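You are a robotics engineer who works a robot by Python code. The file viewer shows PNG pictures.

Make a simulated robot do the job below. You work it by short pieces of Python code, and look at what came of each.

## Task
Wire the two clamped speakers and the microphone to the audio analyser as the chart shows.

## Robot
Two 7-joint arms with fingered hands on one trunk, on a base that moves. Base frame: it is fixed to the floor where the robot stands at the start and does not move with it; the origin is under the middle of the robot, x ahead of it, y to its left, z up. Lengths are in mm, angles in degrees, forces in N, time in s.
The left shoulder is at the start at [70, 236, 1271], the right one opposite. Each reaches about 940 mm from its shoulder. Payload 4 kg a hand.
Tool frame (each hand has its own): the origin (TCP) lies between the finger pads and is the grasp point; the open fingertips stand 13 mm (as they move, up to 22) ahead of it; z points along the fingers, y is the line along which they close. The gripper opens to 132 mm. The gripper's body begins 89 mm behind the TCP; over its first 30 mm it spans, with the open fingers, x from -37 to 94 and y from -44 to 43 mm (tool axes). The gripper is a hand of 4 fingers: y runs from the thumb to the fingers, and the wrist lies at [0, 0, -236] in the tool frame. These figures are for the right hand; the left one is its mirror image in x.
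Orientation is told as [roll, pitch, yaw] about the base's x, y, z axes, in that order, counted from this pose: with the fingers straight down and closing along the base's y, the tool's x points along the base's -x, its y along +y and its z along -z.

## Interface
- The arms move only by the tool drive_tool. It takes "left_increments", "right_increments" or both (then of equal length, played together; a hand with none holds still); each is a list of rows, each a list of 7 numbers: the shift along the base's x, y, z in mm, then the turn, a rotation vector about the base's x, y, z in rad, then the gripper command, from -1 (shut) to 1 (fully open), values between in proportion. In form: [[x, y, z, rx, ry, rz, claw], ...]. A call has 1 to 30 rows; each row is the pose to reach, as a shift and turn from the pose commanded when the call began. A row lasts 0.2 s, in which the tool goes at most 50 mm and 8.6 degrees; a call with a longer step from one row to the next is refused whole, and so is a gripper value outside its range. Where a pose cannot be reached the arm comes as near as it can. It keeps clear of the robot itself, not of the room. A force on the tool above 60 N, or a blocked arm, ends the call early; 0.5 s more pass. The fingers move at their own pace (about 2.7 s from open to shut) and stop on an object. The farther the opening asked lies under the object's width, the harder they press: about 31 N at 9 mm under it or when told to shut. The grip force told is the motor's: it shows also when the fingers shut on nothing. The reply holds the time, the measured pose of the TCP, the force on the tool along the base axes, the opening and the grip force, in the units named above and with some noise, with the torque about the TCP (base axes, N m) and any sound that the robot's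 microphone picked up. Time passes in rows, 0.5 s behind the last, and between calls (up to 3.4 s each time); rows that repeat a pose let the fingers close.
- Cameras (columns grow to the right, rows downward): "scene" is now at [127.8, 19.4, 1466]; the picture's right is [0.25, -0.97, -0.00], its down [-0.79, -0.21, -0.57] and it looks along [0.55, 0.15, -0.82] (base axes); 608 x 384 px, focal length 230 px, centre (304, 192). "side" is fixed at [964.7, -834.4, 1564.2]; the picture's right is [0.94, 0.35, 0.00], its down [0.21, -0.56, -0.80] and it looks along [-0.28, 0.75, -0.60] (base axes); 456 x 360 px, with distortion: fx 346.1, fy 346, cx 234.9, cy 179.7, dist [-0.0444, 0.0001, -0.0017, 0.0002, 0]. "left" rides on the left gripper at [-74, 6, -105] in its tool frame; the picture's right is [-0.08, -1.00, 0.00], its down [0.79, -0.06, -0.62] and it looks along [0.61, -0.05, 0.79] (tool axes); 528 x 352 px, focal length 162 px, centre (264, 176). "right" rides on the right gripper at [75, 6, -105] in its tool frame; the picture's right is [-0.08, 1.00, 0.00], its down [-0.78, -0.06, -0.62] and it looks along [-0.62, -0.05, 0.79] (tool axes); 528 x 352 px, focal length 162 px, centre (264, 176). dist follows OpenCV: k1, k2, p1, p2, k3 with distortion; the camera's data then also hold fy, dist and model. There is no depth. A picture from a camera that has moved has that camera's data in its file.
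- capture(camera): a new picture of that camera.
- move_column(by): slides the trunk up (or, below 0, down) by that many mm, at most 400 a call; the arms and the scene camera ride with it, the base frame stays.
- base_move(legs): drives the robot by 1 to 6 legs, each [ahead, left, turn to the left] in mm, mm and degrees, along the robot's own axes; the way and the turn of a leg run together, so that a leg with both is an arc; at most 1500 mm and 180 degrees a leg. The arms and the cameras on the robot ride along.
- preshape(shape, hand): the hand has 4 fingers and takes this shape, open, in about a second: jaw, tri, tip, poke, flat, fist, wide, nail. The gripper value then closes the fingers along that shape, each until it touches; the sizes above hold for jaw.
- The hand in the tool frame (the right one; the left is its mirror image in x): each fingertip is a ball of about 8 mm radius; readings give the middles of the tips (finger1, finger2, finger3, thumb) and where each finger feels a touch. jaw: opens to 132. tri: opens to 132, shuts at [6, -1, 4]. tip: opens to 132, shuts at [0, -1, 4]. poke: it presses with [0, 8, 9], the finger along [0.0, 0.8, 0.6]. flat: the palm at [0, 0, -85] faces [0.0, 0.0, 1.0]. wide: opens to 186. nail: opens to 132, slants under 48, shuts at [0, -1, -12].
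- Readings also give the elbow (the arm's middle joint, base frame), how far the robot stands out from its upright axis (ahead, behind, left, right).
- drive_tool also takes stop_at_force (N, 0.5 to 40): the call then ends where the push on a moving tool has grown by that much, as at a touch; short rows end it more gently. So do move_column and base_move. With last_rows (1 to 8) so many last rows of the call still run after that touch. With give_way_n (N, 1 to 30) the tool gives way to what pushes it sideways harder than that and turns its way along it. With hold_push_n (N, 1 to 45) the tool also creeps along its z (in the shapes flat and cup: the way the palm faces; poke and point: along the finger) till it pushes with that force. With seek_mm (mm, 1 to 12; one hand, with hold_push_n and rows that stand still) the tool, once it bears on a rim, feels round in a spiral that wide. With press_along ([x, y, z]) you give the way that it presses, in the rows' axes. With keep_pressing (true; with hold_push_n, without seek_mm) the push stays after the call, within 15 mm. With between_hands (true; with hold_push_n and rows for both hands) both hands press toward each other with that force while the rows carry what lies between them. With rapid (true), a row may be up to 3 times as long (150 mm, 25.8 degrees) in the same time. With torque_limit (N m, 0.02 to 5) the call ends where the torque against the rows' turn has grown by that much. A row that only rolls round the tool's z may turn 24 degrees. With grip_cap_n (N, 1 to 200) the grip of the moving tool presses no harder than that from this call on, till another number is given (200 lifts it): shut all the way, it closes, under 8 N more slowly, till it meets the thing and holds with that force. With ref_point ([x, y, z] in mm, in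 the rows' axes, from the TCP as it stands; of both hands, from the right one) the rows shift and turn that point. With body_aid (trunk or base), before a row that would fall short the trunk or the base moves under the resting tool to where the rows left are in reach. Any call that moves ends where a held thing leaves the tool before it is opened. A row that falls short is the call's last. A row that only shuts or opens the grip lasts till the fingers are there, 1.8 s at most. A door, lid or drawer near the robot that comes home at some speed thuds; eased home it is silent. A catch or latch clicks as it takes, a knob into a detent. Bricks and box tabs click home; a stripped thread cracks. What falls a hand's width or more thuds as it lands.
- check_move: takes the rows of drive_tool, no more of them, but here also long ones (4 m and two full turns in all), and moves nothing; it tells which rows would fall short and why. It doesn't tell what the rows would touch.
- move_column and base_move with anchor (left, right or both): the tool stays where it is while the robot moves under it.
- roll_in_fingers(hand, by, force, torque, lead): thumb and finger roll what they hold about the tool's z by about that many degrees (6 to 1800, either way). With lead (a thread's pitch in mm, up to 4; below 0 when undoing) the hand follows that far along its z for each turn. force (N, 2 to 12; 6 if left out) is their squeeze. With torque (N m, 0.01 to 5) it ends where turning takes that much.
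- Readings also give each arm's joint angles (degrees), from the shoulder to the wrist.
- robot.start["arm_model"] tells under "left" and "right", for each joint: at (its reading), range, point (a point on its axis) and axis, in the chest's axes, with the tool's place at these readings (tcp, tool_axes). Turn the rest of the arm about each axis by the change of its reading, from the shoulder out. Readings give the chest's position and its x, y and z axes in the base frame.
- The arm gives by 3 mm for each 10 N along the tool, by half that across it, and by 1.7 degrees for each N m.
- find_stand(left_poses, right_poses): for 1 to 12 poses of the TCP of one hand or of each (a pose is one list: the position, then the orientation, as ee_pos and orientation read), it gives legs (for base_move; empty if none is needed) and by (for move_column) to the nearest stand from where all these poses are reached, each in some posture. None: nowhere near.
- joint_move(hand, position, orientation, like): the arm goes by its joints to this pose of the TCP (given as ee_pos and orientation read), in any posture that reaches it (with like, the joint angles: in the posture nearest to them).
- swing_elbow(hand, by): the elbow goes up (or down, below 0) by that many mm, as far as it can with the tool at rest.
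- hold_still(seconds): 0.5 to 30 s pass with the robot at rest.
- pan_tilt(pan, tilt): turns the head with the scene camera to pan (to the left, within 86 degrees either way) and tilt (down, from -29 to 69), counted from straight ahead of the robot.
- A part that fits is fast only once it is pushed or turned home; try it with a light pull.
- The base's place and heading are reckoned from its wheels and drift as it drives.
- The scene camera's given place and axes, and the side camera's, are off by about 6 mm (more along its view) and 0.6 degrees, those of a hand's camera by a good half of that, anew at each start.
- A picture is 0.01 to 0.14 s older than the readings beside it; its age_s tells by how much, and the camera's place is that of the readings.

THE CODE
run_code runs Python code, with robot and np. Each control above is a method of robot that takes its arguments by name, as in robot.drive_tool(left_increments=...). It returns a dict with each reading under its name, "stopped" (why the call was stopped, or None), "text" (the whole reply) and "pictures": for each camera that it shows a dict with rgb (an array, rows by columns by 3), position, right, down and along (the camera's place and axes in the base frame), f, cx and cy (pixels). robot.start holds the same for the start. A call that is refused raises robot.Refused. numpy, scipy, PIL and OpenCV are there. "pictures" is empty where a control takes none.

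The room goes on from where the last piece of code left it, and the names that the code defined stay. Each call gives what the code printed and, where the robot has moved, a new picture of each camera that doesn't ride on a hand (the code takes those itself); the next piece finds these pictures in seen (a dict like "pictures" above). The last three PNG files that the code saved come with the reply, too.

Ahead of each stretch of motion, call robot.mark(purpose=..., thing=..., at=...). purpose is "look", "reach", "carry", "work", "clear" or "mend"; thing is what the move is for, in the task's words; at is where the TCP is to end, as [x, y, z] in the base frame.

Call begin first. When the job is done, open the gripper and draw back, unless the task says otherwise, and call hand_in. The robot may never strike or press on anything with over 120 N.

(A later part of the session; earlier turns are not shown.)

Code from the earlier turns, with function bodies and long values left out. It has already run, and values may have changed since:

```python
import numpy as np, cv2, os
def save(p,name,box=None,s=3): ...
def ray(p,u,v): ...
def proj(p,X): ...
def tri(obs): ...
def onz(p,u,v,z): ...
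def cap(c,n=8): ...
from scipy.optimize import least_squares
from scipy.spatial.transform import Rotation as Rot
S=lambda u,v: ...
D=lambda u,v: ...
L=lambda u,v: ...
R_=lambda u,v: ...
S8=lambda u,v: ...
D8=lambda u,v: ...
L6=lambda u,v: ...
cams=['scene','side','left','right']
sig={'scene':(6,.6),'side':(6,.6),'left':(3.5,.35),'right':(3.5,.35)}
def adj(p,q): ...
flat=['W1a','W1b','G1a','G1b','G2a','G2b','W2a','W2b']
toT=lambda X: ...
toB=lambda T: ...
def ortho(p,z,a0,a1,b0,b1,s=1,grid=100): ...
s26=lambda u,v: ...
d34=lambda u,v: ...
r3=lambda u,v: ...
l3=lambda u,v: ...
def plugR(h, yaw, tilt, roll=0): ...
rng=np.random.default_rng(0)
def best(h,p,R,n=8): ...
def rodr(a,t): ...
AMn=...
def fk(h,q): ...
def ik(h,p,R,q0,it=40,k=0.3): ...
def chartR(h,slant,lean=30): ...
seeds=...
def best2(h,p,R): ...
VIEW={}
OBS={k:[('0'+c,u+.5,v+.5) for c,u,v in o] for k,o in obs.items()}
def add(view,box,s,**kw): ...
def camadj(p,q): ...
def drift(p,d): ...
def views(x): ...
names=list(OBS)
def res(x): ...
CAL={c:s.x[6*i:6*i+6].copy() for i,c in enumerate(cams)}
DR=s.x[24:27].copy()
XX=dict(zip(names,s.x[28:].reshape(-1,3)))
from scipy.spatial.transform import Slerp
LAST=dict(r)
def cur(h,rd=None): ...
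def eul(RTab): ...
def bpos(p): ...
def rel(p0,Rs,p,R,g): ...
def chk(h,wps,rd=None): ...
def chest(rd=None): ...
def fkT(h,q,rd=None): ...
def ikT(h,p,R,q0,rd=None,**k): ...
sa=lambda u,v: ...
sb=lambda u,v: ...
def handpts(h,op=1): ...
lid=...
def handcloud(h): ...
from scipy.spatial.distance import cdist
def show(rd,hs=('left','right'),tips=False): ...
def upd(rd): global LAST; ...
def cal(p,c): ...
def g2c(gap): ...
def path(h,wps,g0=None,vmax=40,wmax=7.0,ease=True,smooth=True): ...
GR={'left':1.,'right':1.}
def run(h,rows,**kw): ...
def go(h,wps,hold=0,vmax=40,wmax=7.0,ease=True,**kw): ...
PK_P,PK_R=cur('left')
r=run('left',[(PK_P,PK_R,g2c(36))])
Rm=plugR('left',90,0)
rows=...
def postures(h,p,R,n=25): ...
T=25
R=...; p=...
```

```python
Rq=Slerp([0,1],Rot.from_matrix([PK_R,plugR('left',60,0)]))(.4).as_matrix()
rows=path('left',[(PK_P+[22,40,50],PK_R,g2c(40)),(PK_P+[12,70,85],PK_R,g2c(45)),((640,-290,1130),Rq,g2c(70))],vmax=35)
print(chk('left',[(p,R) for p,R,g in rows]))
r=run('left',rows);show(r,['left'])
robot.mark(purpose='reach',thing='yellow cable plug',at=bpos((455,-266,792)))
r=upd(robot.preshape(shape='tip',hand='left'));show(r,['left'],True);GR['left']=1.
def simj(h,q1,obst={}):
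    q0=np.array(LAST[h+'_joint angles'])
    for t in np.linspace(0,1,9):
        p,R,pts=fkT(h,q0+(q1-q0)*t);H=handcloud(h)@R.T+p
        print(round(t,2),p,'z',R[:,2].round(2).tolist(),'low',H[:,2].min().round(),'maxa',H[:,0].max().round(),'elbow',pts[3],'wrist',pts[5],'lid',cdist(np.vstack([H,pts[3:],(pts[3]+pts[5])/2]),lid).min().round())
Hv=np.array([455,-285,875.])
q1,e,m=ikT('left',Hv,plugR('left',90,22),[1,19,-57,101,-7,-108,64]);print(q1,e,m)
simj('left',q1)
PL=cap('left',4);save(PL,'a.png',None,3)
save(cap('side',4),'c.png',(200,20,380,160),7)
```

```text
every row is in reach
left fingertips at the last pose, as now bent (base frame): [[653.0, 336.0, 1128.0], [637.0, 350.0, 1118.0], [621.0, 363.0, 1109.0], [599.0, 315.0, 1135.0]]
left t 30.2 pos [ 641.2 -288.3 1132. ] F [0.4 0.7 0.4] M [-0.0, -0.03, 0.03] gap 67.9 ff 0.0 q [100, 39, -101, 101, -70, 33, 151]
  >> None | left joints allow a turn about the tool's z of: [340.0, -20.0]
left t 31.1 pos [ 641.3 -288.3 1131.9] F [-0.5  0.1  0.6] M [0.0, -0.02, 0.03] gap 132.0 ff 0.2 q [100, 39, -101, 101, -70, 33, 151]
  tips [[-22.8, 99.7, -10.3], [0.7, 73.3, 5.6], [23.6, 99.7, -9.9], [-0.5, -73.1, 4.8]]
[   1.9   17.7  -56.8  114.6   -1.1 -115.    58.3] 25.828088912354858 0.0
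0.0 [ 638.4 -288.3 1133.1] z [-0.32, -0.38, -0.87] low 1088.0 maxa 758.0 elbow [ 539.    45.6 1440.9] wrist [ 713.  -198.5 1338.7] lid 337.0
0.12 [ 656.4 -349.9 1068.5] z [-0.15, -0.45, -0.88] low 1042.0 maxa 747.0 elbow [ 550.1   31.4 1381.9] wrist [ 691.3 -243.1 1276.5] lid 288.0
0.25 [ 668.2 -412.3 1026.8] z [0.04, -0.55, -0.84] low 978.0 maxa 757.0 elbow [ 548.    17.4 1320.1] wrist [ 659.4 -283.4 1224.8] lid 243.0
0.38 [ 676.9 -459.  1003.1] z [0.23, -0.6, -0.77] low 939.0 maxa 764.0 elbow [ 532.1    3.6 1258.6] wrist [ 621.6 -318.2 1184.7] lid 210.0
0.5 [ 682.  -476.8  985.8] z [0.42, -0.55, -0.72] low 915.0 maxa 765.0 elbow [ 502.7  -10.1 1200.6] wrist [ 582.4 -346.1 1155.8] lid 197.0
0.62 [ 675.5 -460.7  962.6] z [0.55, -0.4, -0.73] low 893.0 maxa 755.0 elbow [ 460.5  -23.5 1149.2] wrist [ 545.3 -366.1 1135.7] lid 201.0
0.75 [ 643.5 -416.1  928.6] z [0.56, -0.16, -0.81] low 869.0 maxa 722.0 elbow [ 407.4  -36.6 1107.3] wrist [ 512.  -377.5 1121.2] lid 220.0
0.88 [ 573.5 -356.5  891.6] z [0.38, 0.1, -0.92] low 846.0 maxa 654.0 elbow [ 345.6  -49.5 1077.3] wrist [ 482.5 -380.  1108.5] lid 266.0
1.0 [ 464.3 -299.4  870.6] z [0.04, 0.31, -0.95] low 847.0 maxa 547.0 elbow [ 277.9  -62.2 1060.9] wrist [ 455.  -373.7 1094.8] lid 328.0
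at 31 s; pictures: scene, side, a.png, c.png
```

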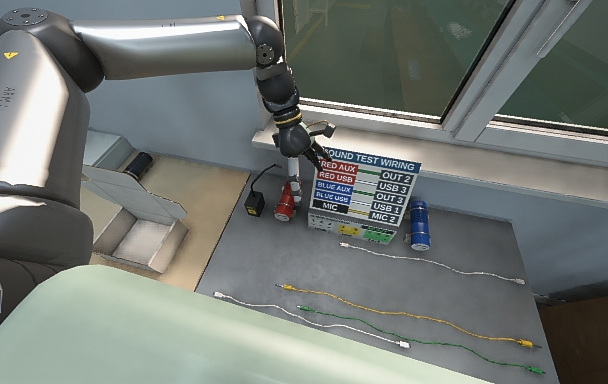

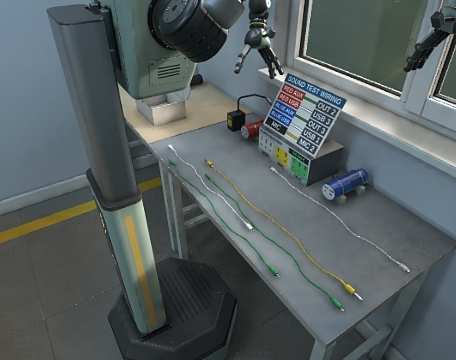

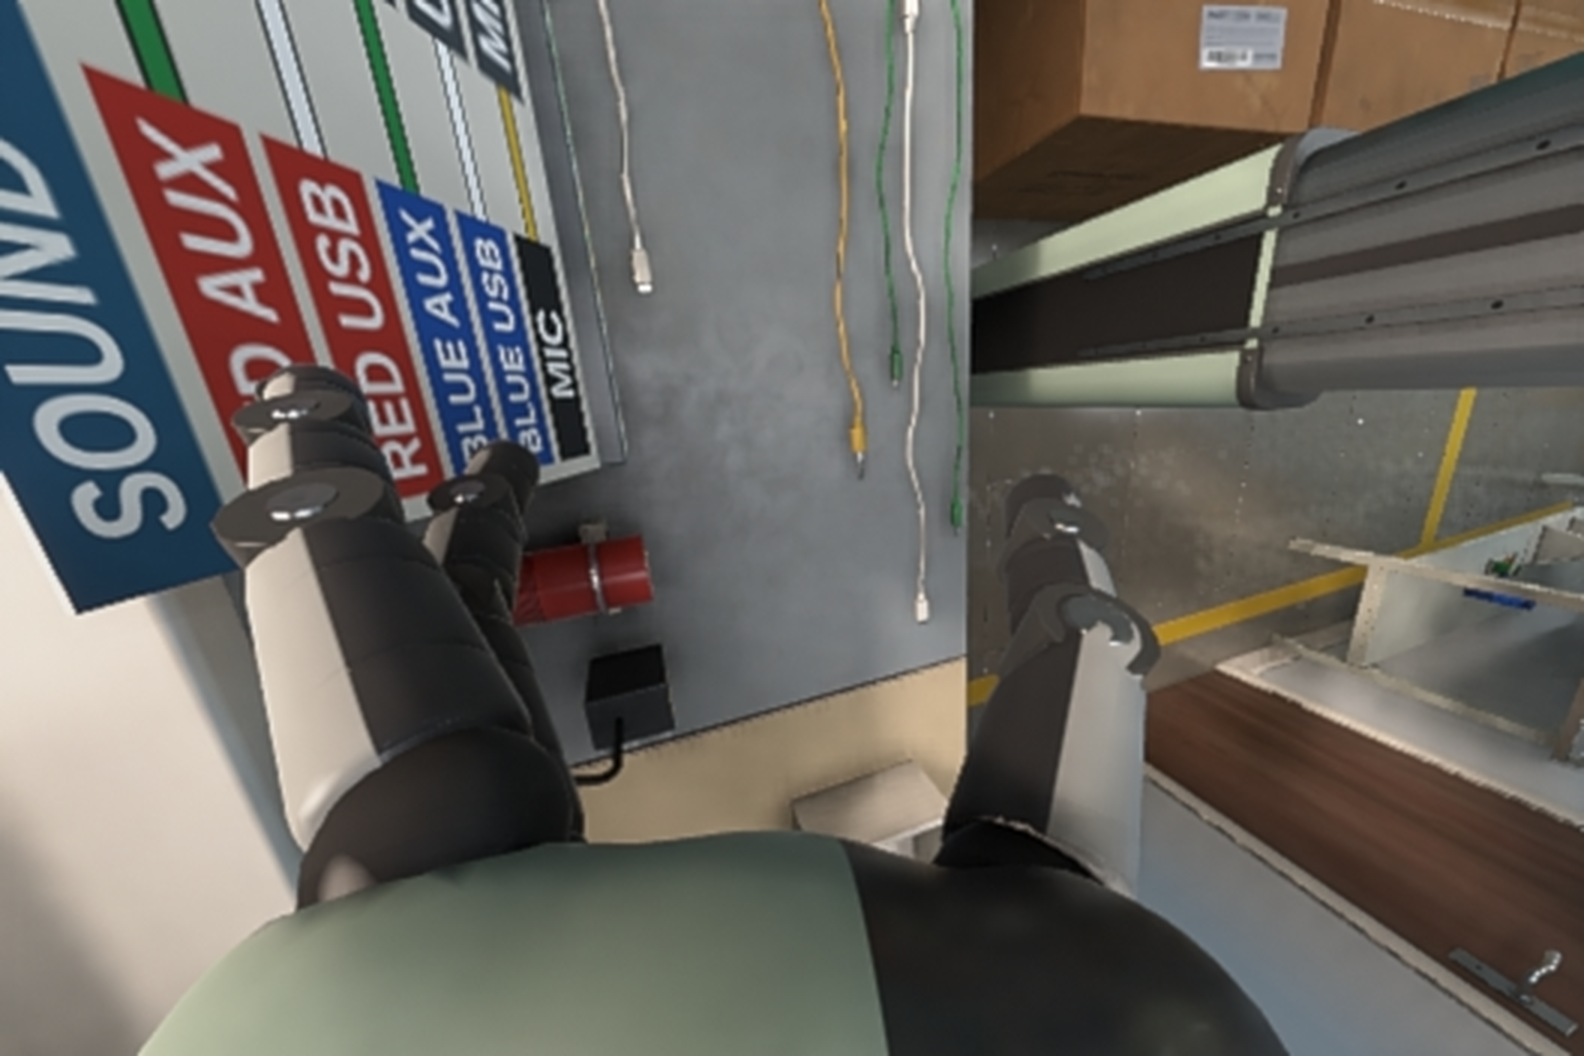

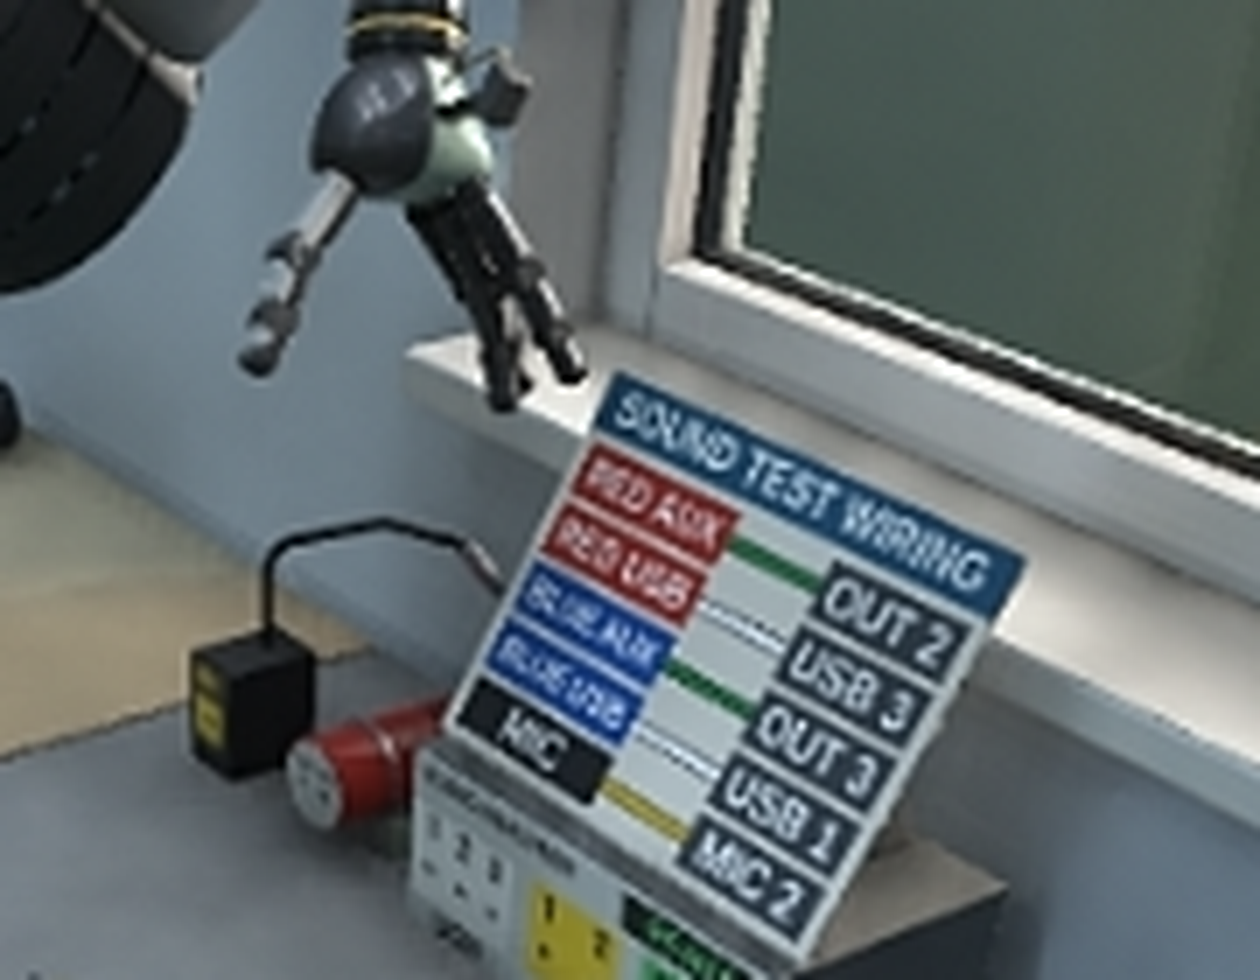

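```python
seeds['left']=seeds['right']=[[0,25,-55,100,0,-100,0],[20,50,-50,90,-35,-45,0],[45,0,-75,70,-20,-50,0],[40,80,-80,105,-60,-45,0]]
def marg(h,p,R,db=0,dz=0,da=0):
    o=[]
    for s_ in seeds[h]:
        for j7 in(-40,60):
            q0=np.array(s_,float);q0[6]=j7
            q,e,m=ikT(h,np.array(p)-[da,db,dz],R,q0,it=35,k=.5);o.append((m if e<1 else -e,q))
    return max(o,key=lambda x:x[0])
T=30
jobs=[('left','Ya',(455,-272,792),84,0),('left','W2a',(647,-432,792),84,0),('left','G2a',(408,-340,792),84,0),('left','G1a',(334,-172,792),84,0),('left','W1a',(382,-58,792),84,0),('left','W1b',(384,-630,792),-96,0),('left','Yb',(460,-720,792),-96,0),
('left','MIC',(660,-58,826),0,20),('left','USB1',(660,-300,826),-6,0),('left','RUSB',(660,-193,826),-6,0),('left','RAUX',(660,-167,826),0,42),('left','BAUX',(660,-667,826),0,42),('left','MIC2',(660,-452,826),0,20),
('right','Yb',(460,-720,792),-84,0),('right','W2b',(650,-880,792),-84,0),('right','G1b',(338,-810,792),-84,0),('right','G2b',(407,-982,792),-84,0),('right','W1b',(384,-630,792),-84,0),
('right','USB3',(660,-362,826),6,0),('right','MIC2',(660,-452,826),0,-20),('right','OUT3',(660,-560,826),0,-42),('right','BUSB',(660,-693,826),6,0)]
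print(plugR('left',0,30,42).round(2).tolist())
for h,nm,p,yaw,roll in jobs:
    print(h,nm,[round(marg(h,p,plugR(h,yaw,T,-roll),db,dz)[0]) for db,dz in[(0,0),(0,55),(-80,40),(-150,0),(-150,40)]])
```

```text
[[0.87, 0.0, 0.5], [-0.33, -0.74, 0.58], [0.37, -0.67, -0.64]]
left Ya [4, 13, 14, 14, 19]
left W2a [3, -28, 15, 14, 23]
left G2a [1, 10, 10, 8, 14]
left G1a [9, 16, 22, 26, 31]
left W1a [21, 27, 37, 32, 39]
left W1b [23, 21, 35, 41, 46]
left Yb [4, -27, 17, 31, 29]
left MIC [46, 56, 60, 61, 69]
left USB1 [43, 52, 46, 38, 45]
left RUSB [38, 48, 45, 42, 48]
left RAUX [51, 61, 64, 63, 71]
left BAUX [17, 10, 28, 42, 39]
left MIC2 [44, 40, 52, 41, 49]
right Yb [22, 30, 20, 9, 15]
right W2b [37, 45, 38, 25, 34]
right G1b [28, 38, 30, 17, 22]
right G2b [45, 55, 45, 33, 41]
right W1b [14, 21, 13, 3, 9]
right USB3 [42, 39, 28, 18, 16]
right MIC2 [43, 53, 49, 41, 39]
right OUT3 [51, 62, 57, 50, 57]
right BUSB [42, 51, 46, 40, 47]
at 31 s; pictures: none, as the robot has not moved
```

```python
VIEW['4left']=('left',PL,1)
r=upd(robot.move_column(by=45))
hd=np.radians(LAST['robot x, y, heading'][2]);d=toB([0,-110,0])
leg=[float(d[0]*np.cos(hd)+d[1]*np.sin(hd)),float(-d[0]*np.sin(hd)+d[1]*np.cos(hd)),0.]
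r=upd(robot.base_move(legs=[leg]));show(r);print(r['robot x, y, heading'],chest()[0])
P2={c:cap(c,8) for c in ['scene','side','left','right']}
save(P2['scene'],'a.png',(160,130,520,384),4.5)
save(P2['left'],'b.png',None,3)
save(P2['right'],'c.png',None,3)
```

```text
left t 34.1 pos [ 642.  -400.4 1176.7] F [ 0.5  0.9 -0.8] M [0.04, -0.02, -0.01] gap 132.1 ff 0.1 q [100, 39, -101, 101, -70, 34, 152]
right t 34.1 pos [  689.8 -1022.7  1348.8] F [ 1.  -0.5 -0.7] M [0.02, -0.01, 0.0] gap 131.8 ff 0.0 q [136, 5, 120, 78, 68, 52, 99]
[490.5, -153.5, 51.3] [ 178.4 -489.3 1439.6]
at 34 s; pictures: scene, side, a.png, b.png, c.png
```

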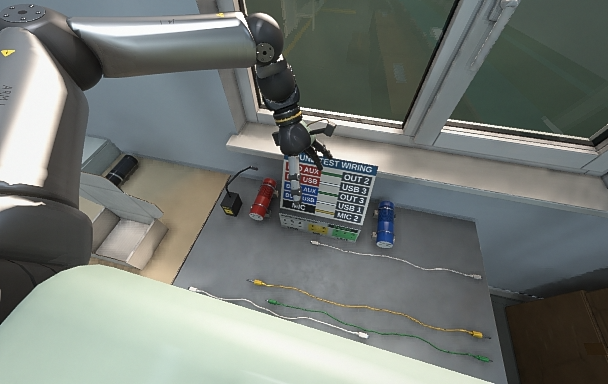

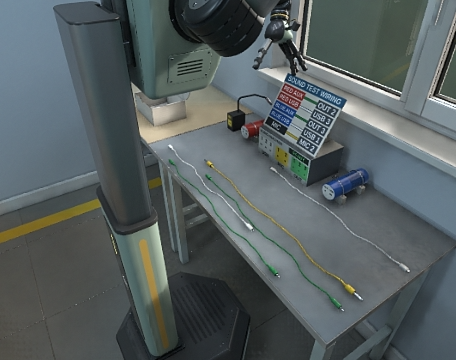

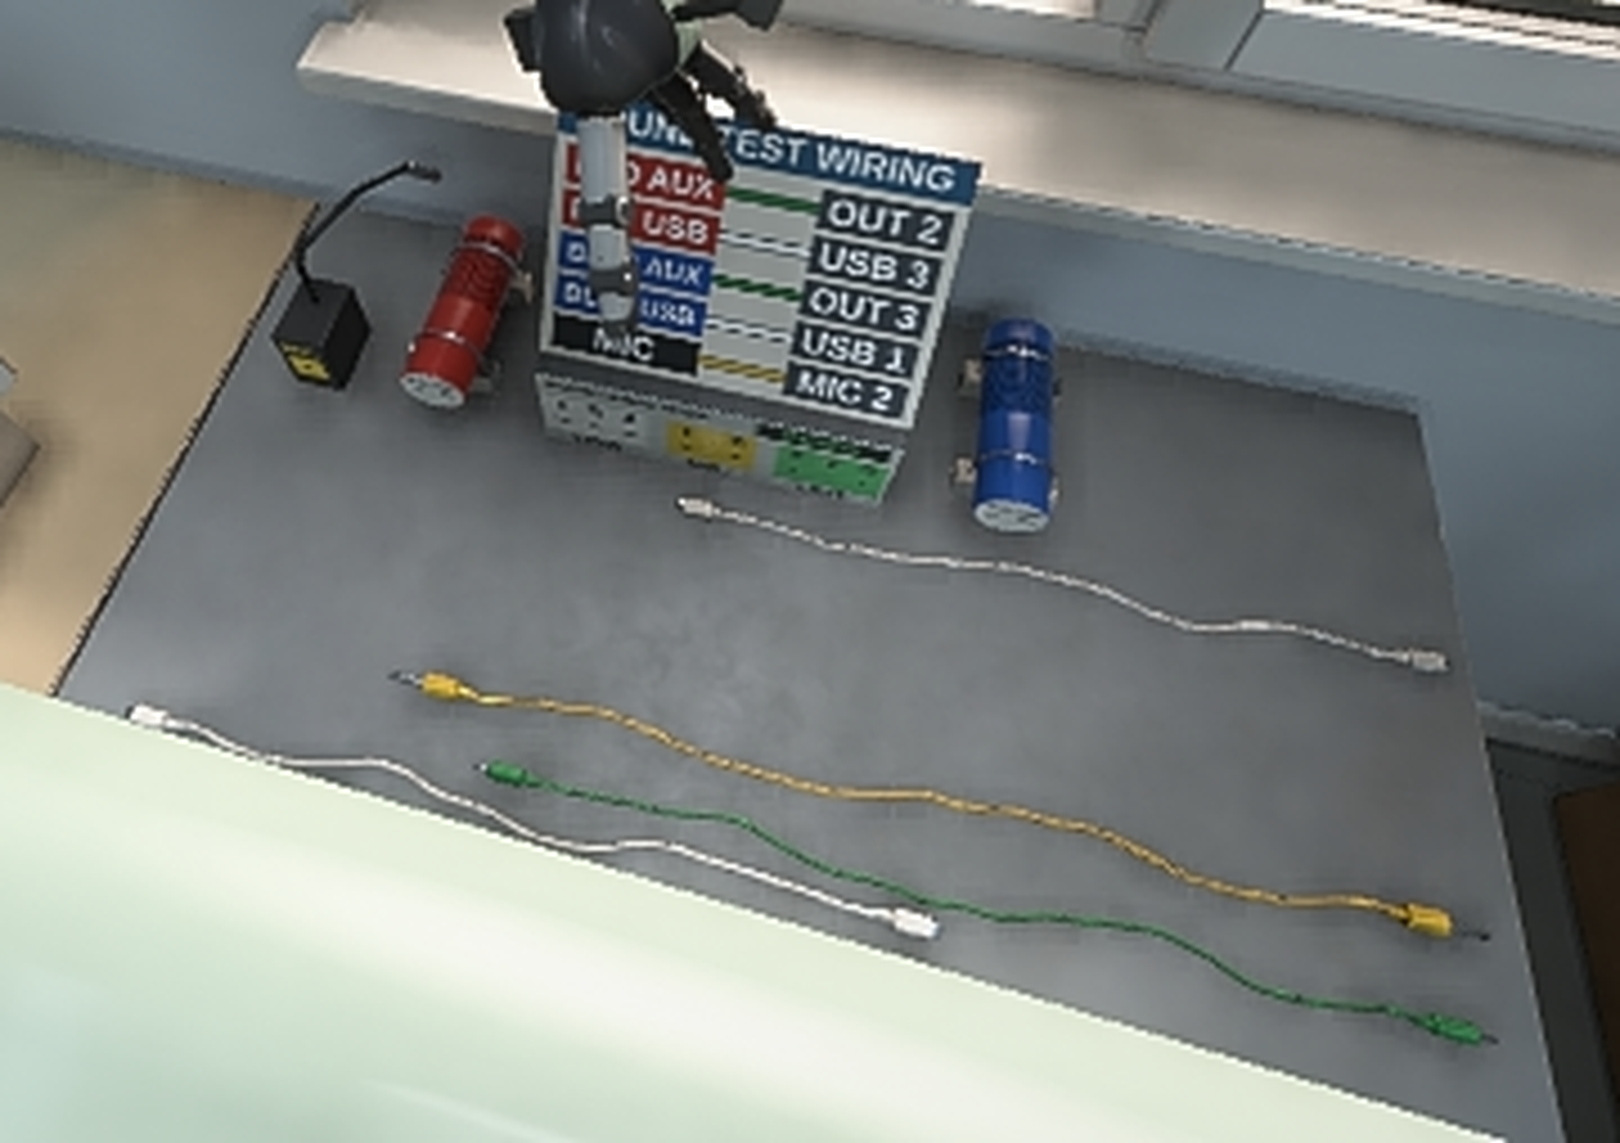

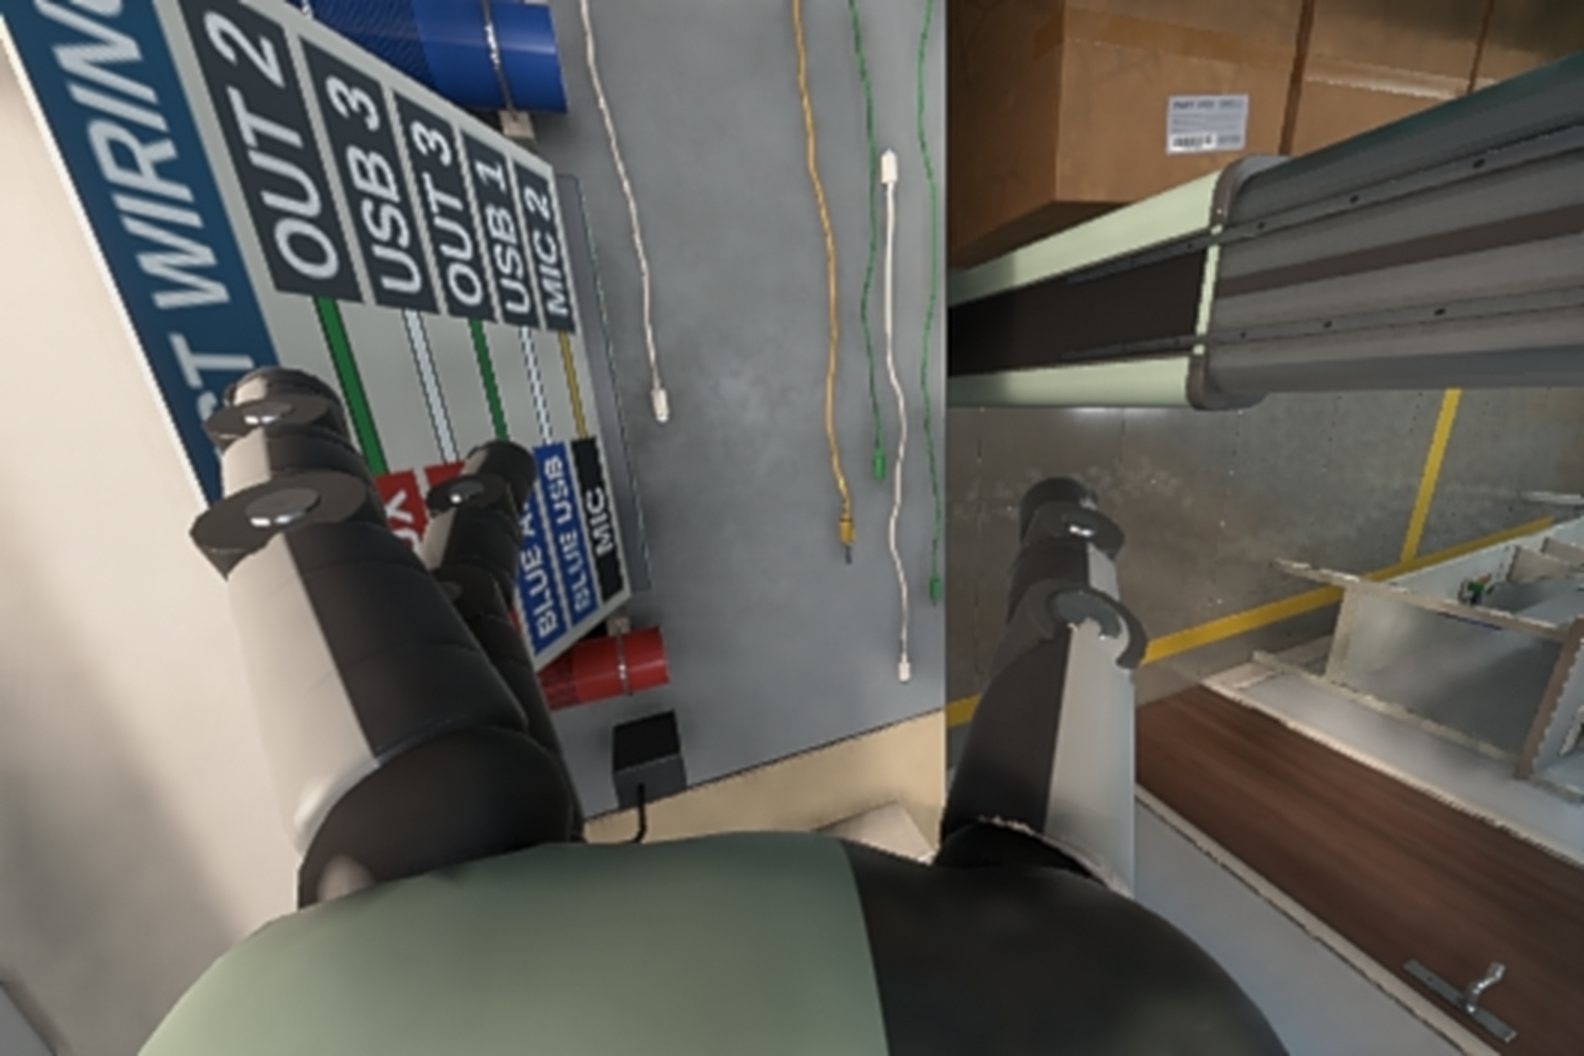

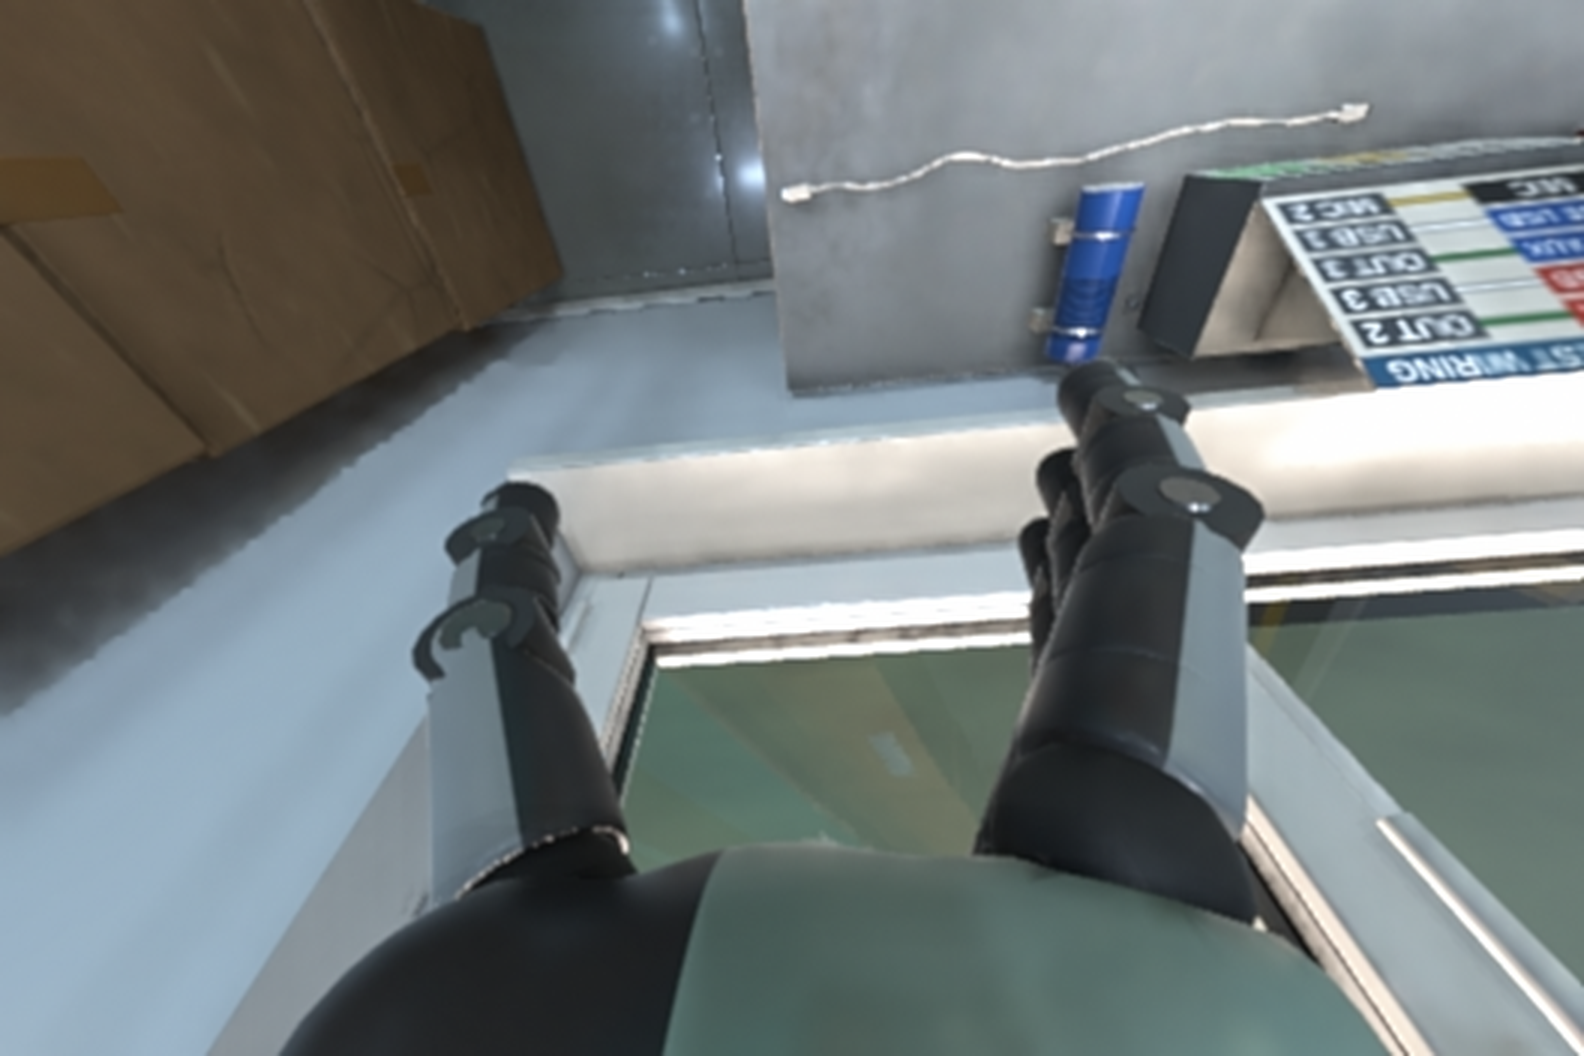

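```python
print(LAST['left_fingertips'])
for c in ['scene','left','right']: VIEW['5'+c]=(c,P2[c],2)
add('5scene',(160,130),4.5,W1a=(148,715),W1b=(913,922),G2a=(506,772),G2b=(1456,1028),Ya=(440,685),Yb=(1429,919),W2a=(699,506),W2b=(1427,660),anTFR=(905,448),anBFR=(876,505),anTFL=(536,371),blueface=(1012,516),mictip=(438,177),micstalk=(315,299),tabBR=(1417,411),micTFL=(274,336))
add('5left',(0,0),3,W1a=(905,669),W1b=(889,168),G1a=(936,586),G2a=(879,462),Ya=(846,531),W2a=(660,402),anTFR=(577,178),anTFL=(649,586),micTFL=(686,789),micstalk=(641,786))
add('5right',(0,0),3,W2a=(1351,112),W2b=(797,193),anTFR=(1260,180),anBFR=(1185,176),tabBR=(789,391))
add('3left',(0,0),3,W2a=(565,115),Ya=(842,468),G2a=(890,387),W1a=(904,738),W1b=(921,27),anTFL=(466,291),standBR=(542,210))
add('4left',(0,0),3,W2a=(641,267),Ya=(857,438),G2a=(895,361),W1a=(922,607),G1a=(957,511),anTFL=(626,460),micTFL=(675,730),micstalk=(619,718))
NE=2
def views(x):
    V={}
    for n,(c,p,e) in VIEW.items():
        i=cams.index(c);p=camadj(p,x[6*i:6*i+6])
        if e<=0: p=drift(p,x[24:27])
        if e<=1: p=drift(p,x[28:31])
        V[n]=p
    return V
def res(x):
    V=views(x);X=x[31:].reshape(-1,3);r=[]
    for i,c in enumerate(cams): r+=list(x[6*i:6*i+3]/sig[c][0]/np.array([.7,.7,1.3]))+list(x[6*i+3:6*i+6]/sig[c][1])
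    r+=list(x[24:27]/[20,20,2])+list(x[28:31]/[5,5,.6])
    for k,Xk in zip(names,X):
        for n,u,v in OBS[k]: r+=list((proj(V[n],Xk)-[u,v])/.5)
        if k in flat: r.append((Xk[2]-x[27]-5)/1.5)
        if k in['chartBL','chartBR','anBFR','tabFR','tabBR']: r.append((Xk[2]-x[27]-1)/1.5)
    return np.array(r)
s=least_squares(res,np.r_[np.concatenate([CAL[c] for c in cams]),DR,781,0,0,0,np.array([XX[k] for k in names]).ravel()],loss='soft_l1')
print(s.cost,np.round(s.x[:24].reshape(4,6),2).tolist(),np.round(s.x[24:31],2).tolist())
CAL={c:s.x[6*i:6*i+6].copy() for i,c in enumerate(cams)};DR=s.x[24:27].copy();DR2=s.x[28:31].copy()
V=views(s.x);XX=dict(zip(names,s.x[31:].reshape(-1,3)))
for a_,b_ in [('anTBL','anTBR'),('anTFL','anTFR'),('micTFL','blueface'),('tabBR','tabFR')]:
    d=XX[a_]-XX[b_];print(np.degrees(np.arctan2(d[1],d[0])))
for k in names: print(k,toT(XX[k]),[float(np.round(np.linalg.norm(proj(V[n],XX[k])-[u,v]),1)) for n,u,v in OBS[k]])
```

```text
[[-23.4, 101.9, -11.2], [0.7, 73.3, 5.6], [22.8, 102.4, -13.3], [-0.6, -75.8, 4.5]]
80.26709699067654 [[-3.52, 6.87, 4.51, -0.1, 0.05, 0.06], [1.66, 1.59, -2.16, 0.33, 0.1, -0.19], [0.31, 0.51, -0.5, -0.1, 0.4, -0.16], [0.51, -0.05, -1.08, 0.05, -0.47, 0.01]] [3.74, 0.09, -1.18, 779.02, -0.99, 1.23, -0.06]
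142.68174243386088
142.64668264467358
142.5882383926898
52.90009969599354
W1a [380.7 -50.6 784. ] [0.4, 0.4, 0.4, 0.3, 0.5, 0.3, 0.3, 0.1, 0.2, 0.4]
W1b [ 382.5 -634.6  784.1] [0.6, 0.3, 0.3, 0.3, 0.1, 0.2, 0.1, 0.2, 0.7]
G1a [ 332.4 -162.6  784.4] [0.7, 0.0, 0.3, 0.9, 0.8, 0.4, 0.3]
G1b [ 336.3 -815.4  784.3] [0.2, 0.2, 0.5, 0.4]
G2a [ 406.7 -332.4  783.5] [0.4, 0.0, 0.9, 1.2, 0.6, 0.1, 0.5, 0.8, 0.3, 1.1]
G2b [ 405.3 -987.9  783.8] [0.6, 0.1, 0.1, 0.3, 0.1, 0.3]
Ya [ 454.6 -262.4  786.3] [0.8, 0.4, 0.6, 0.3, 0.1, 0.1, 0.1, 0.8, 0.4, 0.3]
Yb [ 466.8 -979.7  786.8] [0.1, 0.3, 0.5, 0.4, 0.4, 0.3]
W2a [ 645.6 -427.   783.5] [0.7, 0.2, 0.5, 0.3, 0.6, 0.6, 0.6, 0.3, 0.5, 0.5, 0.5, 0.1]
W2b [  654.2 -1013.1   783.4] [0.5, 0.2, 0.4, 0.6, 0.1, 0.3]
chartBL [514.8 -72.1 782.3] [0.4, 0.9, 0.8, 0.3, 0.4]
chartBR [ 504.5 -371.7  780.5] [0.4, 1.0, 0.8, 1.1]
chartTL [627.5 -73.2 973.1] [0.1, 0.2, 0.5, 0.3, 1.0, 0.5]
chartTR [ 617.4 -375.3  973.3] [0.3, 1.4, 0.7, 0.5, 0.2]
redTR [ 600.4 -203.   940.5] [0.2, 0.2, 0.2, 0.7]
micBR [ 515.8 -200.1  788.4] [0.2, 0.1, 0.0, 0.1]
out2TL [ 599.8 -271.7  938.9] [0.2, 0.2, 0.1, 0.4]
anTFR [ 683.3 -577.4  894.3] [0.4, 0.8, 0.1, 0.2, 0.2, 0.5, 1.0, 1.1]
anTBR [ 852.  -579.4  891.3] [1.1, 1.0, 1.4, 0.2]
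anTBL [ 852.6 -279.2  895.8] [0.5, 0.4, 0.4, 0.6, 0.2]
anBFR [ 683.6 -577.4  780.6] [0.5, 0.4, 0.4, 0.2, 0.5, 0.3, 0.3]
blueface [ 681.5 -679.4  822.9] [0.2, 0.4, 0.4, 0.3, 0.3]
mictip [ 868.1 -128.1  886.5] [0.7, 0.1, 0.2, 0.7, 0.3]
micTFL [683.9 -34.6 857. ] [0.2, 0.3, 1.8, 0.6, 0.4, 1.0]
micstalk [727.4 -57.2 857.7] [0.4, 0.2, 0.2, 0.3, 0.2, 0.2, 0.6]
tabFR [  308.7 -1048.4   778.4] [0.3, 1.8, 0.3]
mic2 [ 682.7 -450.6  821.6] [0.1, 0.1]
out1 [ 680.9 -500.   822.8] [0.1, 0.1]
out3 [ 682.7 -558.7  821.1] [0.2, 0.2]
anTFL [ 684.1 -279.6  892.2] [1.5, 1.1, 0.1, 0.8, 0.2, 0.5, 0.1, 0.4]
tabBR [  888.1 -1047.4   779.8] [0.2, 0.5, 0.4, 0.2]
standBL [662.9 -74.5 774.2] [0.2, 0.2]
standBR [ 654.6 -375.5  779.8] [0.1, 0.4, 0.5, 0.3, 0.2]
at 34 s; pictures: none, as the robot has not moved
```

```python
ZT=779.
Hv=np.array([450,-290,850.]);Rh=plugR('left',86,25)
q1,e,m=ikT('left',Hv,Rh,[1,25,-57,95,-7,-100,64]);print(q1,e,m)
for via in [[((540,-300,1050),plugR('left',50,0)),((470,-280,930),plugR('left',50,15))],[((540,-280,1050),plugR('left',20,10)),((470,-260,920),plugR('left',30,25))]]:
    rows=path('left',[(p,R,0) for p,R in via]+[(Hv,Rh,0)]);print(len(rows),chk('left',[(p,R) for p,R,g in rows[:30]]))
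simj('left',q1)
```

```text
[  -5.4   30.7  -50.9  112.6   -4.6 -104.3   55.3] 2.6658509114413055e-12 10.684331168010914
17 left hand would fall short: row 14, 15, 16, 17 (row 14: joint 5, 7 at its end (1 is at the shoulder); short by 15.0 mm and 8.0 degrees; another posture of the arm reaches the last pose; with body_aid the robot looks for a place from which the rows are in reach)
left fingertips at the last pose, as now bent (base frame): [[588.0, 245.0, 851.0], [548.0, 242.0, 845.0], [557.0, 272.0, 871.0], [449.0, 129.0, 846.0]]
24 left hand would fall short: row 18, 19, 20, 21, 22, 23, 24 (row 18: joint 5, 7 at its end (1 is at the shoulder); short by 9.0 mm and 7.0 degrees; another posture of the arm reaches the last pose; with body_aid the robot looks for a place from which the rows are in reach)
left fingertips at the last pose, as now bent (base frame): [[588.0, 245.0, 851.0], [548.0, 242.0, 845.0], [557.0, 272.0, 871.0], [449.0, 129.0, 846.0]]
0.0 [ 639.1 -400.8 1178.4] z [-0.32, -0.38, -0.87] low 1133.0 maxa 759.0 elbow [ 539.6  -67.7 1486.4] wrist [ 714.  -311.6 1384.1] lid 429.0
0.12 [ 656.4 -452.5 1112.1] z [-0.17, -0.46, -0.87] low 1086.0 maxa 750.0 elbow [ 546.1  -73.2 1423. ] wrist [ 695.4 -343.1 1318. ] lid 380.0
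0.25 [ 670.1 -500.2 1063.7] z [0.01, -0.55, -0.83] low 1017.0 maxa 759.0 elbow [ 538.3  -78.2 1358.9] wrist [ 667.7 -370.  1261. ] lid 337.0
0.38 [ 682.1 -529.4 1027.5] z [0.2, -0.58, -0.79] low 967.0 maxa 771.0 elbow [ 516.2  -82.6 1297.4] wrist [ 634.4 -391.3 1213.4] lid 304.0
0.5 [ 689.  -529.6  994. ] z [0.38, -0.52, -0.76] low 927.0 maxa 774.0 elbow [ 480.6  -86.5 1241.6] wrist [ 598.4 -406.  1174. ] lid 287.0
0.62 [ 680.6 -497.1  954.9] z [0.5, -0.35, -0.79] low 891.0 maxa 763.0 elbow [ 433.   -90.  1194.6] wrist [ 561.4 -413.4 1141.1] lid 283.0
0.75 [ 643.  -437.2  910. ] z [0.5, -0.1, -0.86] low 858.0 maxa 724.0 elbow [ 375.7  -93.  1159. ] wrist [ 523.9 -413.2 1112.8] lid 298.0
0.88 [ 565.9 -362.7  869.3] z [0.34, 0.18, -0.92] low 825.0 maxa 649.0 elbow [ 311.2  -95.6 1136.8] wrist [ 484.9 -405.2 1087.3] lid 335.0
1.0 [ 450. -290.  850.] z [0.03, 0.42, -0.91] low 826.0 maxa 534.0 elbow [ 242.7  -98.  1129.4] wrist [ 443.  -389.6 1064.3] lid 352.0
at 34 s; pictures: scene, side
```

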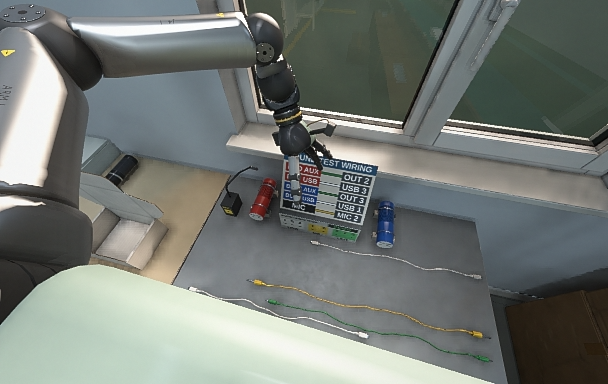

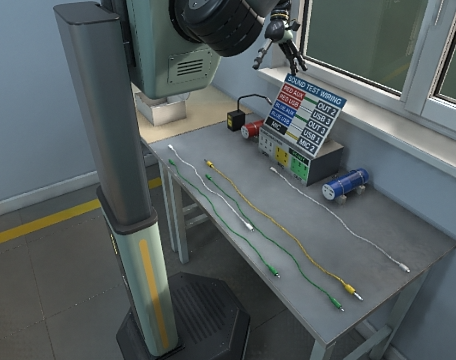

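```python
def swivel(h,p,R,q,dirn=-1,steps=40):
    c,C=chest();pc_=C.T@(np.array(p)-c);Rc_=C.T@R;rg=AMn[h]['rg'];out=[]
    q=ik(h,pc_,Rc_,q,30,k=0)[0]
    for i in range(steps):
        P_,R_,pts,axs=fk(h,q);J=np.vstack([np.cross(axs,P_-pts).T,axs.T*250]);n=np.linalg.svd(J)[2][-1]
        dz=(np.cross(axs[:3],pts[3]-pts[:3]).T@n[:3])[2]
        n=n*np.sign(dz)*dirn
        out.append((round(float((C@pts[3]+c)[2])),q.round().astype(int).tolist(),round(float(np.min(np.minimum(q-rg[:,0],rg[:,1]-q))))))
        q2,e,m=ik(h,pc_,Rc_,q+n*8,8,k=0)
        if e>1 or m<.5: break
        q=q2
    return out
def follow(h,rows,q=None):
    q=np.array(LAST[h+'_joint angles']) if q is None else q
    for p,R,g in rows: q,e,m=ikT(h,p,R,q,it=8,k=0)
    return q,e,m
for p,R in [((490,-290,960),plugR('left',45,10)),((490,-290,980),plugR('left',60,-10))]:
    rows=path('left',[(p,R,0)]);q,e,m=follow('left',rows);print(q,e,m,chk('left',[(p,R) for p,R,g in rows]).split('\n')[0])
    for o in swivel('left',p,R,q)[::3]: print(o)
```

```text
[  84.5   33.2 -126.7  132.3  -70.5  -35.4  144.1] 5.235751024482495e-13 11.668614091674982 every row is in reach
(1393, [85, 33, -127, 132, -71, -35, 144], 12)
(1343, [72, 39, -112, 132, -83, -38, 142], 1)
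[  84.5   55.4 -118.7  130.   -58.2  -15.5  129.1] 3.317066951720481e-13 13.9627279880186 every row is in reach
(1405, [85, 55, -119, 130, -58, -16, 129], 14)
(1367, [71, 58, -102, 130, -67, -17, 127], 14)
(1330, [57, 59, -84, 129, -76, -19, 126], 8)
at 34 s; pictures: scene, side
```

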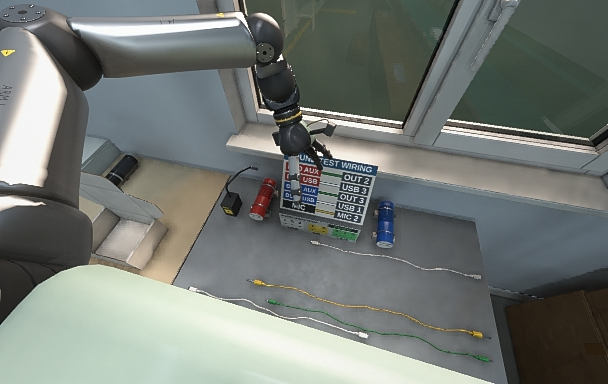

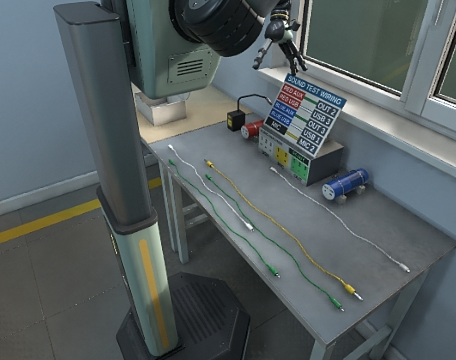

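```python
def simq(h,q0,q1,v=True):
    A=[]
    for t in np.linspace(0,1,9):
        p,R,pts=fkT(h,q0+(q1-q0)*t);H=handcloud(h)@R.T+p;A.append((H[:,2].min(),H[:,0].max()))
        if v: print(round(t,2),p,'z',R[:,2].round(2).tolist(),'low',H[:,2].min().round(),'maxa',H[:,0].max().round(),'elbow',pts[3])
    A=np.array(A);return A[:,0].min().round(),A[:,1].max().round()
Hv=np.array([450,-285,865.]);Rh=plugR('left',86,22)
q1,e,m=ikT('left',Hv,Rh,[1,25,-57,95,-7,-100,64]);print(q1,e,m)
for p,R in [((490,-290,980),plugR('left',60,-10)),((490,-290,1010),plugR('left',60,-10)),((500,-280,1020),plugR('left',70,-15))]:
    rows=path('left',[(p,R,0)]);q,e,m=follow('left',rows);print(q,e,m,simq('left',q,q1,False))
simq('left',q,q1)
```

```text
[  -9.6   31.   -45.1  116.9   -3.9 -103.6   50.6] 5.273411079636317e-12 11.382647691401147
[  84.5   55.4 -118.7  130.   -58.2  -15.5  129.1] 3.317066951720481e-13 13.9627279880186 (np.float64(843.0), np.float64(670.0))
[  88.2   56.8 -116.8  133.7  -62.   -12.6  132.6] 4.963822795077736e-13 10.338210531284403 (np.float64(843.0), np.float64(678.0))
[  87.8   64.4 -114.6  132.4  -59.3   -7.6  133.8] 3.937888273092271e-13 11.563398229629485 (np.float64(843.0), np.float64(690.0))
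0.0 [ 500. -280. 1020.] z [-0.09, -0.24, -0.97] low 1001.0 maxa 588.0 elbow [ 430.6   41.9 1421.5]
0.12 [ 535.8 -332.2 1000.3] z [0.07, -0.31, -0.95] low 965.0 maxa 625.0 elbow [ 445.4   27.3 1383.6]
0.25 [ 565.6 -381.4  988.8] z [0.22, -0.37, -0.9] low 940.0 maxa 653.0 elbow [ 449.5   11.7 1339.4]
0.38 [ 589.6 -416.9  981.9] z [0.37, -0.38, -0.85] low 926.0 maxa 674.0 elbow [ 441.3   -4.9 1292.1]
0.5 [ 606.  -430.7  973. ] z [0.48, -0.32, -0.82] low 915.0 maxa 687.0 elbow [ 419.9  -22.  1245.4]
0.62 [ 608.9 -419.3  955.6] z [0.53, -0.18, -0.83] low 898.0 maxa 690.0 elbow [ 385.7  -39.6 1202.9]
0.75 [ 589.  -385.3  927.4] z [0.49, 0.01, -0.87] low 874.0 maxa 671.0 elbow [ 339.8  -57.5 1168. ]
0.88 [ 537.2 -336.6  893.2] z [0.32, 0.21, -0.92] low 851.0 maxa 622.0 elbow [ 284.4  -75.6 1143.7]
1.0 [ 450. -285.  865.] z [0.03, 0.37, -0.93] low 843.0 maxa 534.0 elbow [ 222.4  -93.8 1132.6]
at 34 s; pictures: none, as the robot has not moved
```

```python
def handcloud(h):
    sx=1 if h=='right' else -1
    P_=[[x,y,z] for x in(-31,31) for y,z in[(110,-5),(85,-35),(60,-65)]]+[[0,y,z] for y,z in[(-35,13),(35,13),(-60,-35),(-55,-65)]]+[[x,y,z] for x in(-40,0,40) for y in(-46,0,46) for z in(-89,-138,-190,-236)]+[[sx*94,y,z] for y in(-10,22) for z in(-89,-125)]
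    return np.array(P_,float)
robot.mark(purpose='reach',thing='yellow cable plug',at=bpos((455,-268,792)))
rows=path('left',[((465,-290,990),plugR('left',60,-10),g2c(36))],vmax=30);print(chk('left',[(p,R) for p,R,g in rows]).split('\n')[0])
r=run('left',rows);show(r,['left'],True)
lo,ma=simq('left',np.array(r['left_joint angles']),q1,False);print(lo,ma)
if ma<690:
    r=upd(robot.joint_move(hand='left',position=bpos(Hv),orientation=eul(Rh),like=[float(x) for x in q1]));show(r,['left'],True)
PL=cap('left',6);save(PL,'a.png',None,3)
save(cap('side',4),'c.png',(150,40,330,220),6)
```

```text
every row is in reach
left t 37.5 pos [ 466.8 -286.3  987.4] F [-0.7 -1.  -0.7] M [-0.02, -0.01, 0.01] gap 35.1 ff 0.1 q [84, 57, -118, 135, -60, -18, 131]
  tips [[-23.1, 98.4, -9.1], [-0.5, 25.9, 5.5], [22.3, 103.8, -12.2], [-0.8, -27.2, 3.5]]
  >> None | left joints allow a turn about the tool's z of: [300.0, -40.0]
854.0 676.0
left t 41.6 pos [ 450.3 -285.8  864.3] F [ 0.4  0.3 -0.7] M [-0.02, -0.01, -0.01] gap 35.2 ff 0.1 q [-9, 30, -46, 117, -5, -104, 52]
  tips [[-22.6, 100.1, -10.5], [-0.5, 25.9, 5.5], [22.3, 103.8, -12.2], [-0.8, -27.2, 3.5]]
at 42 s; pictures: scene, side, a.png, c.png
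```

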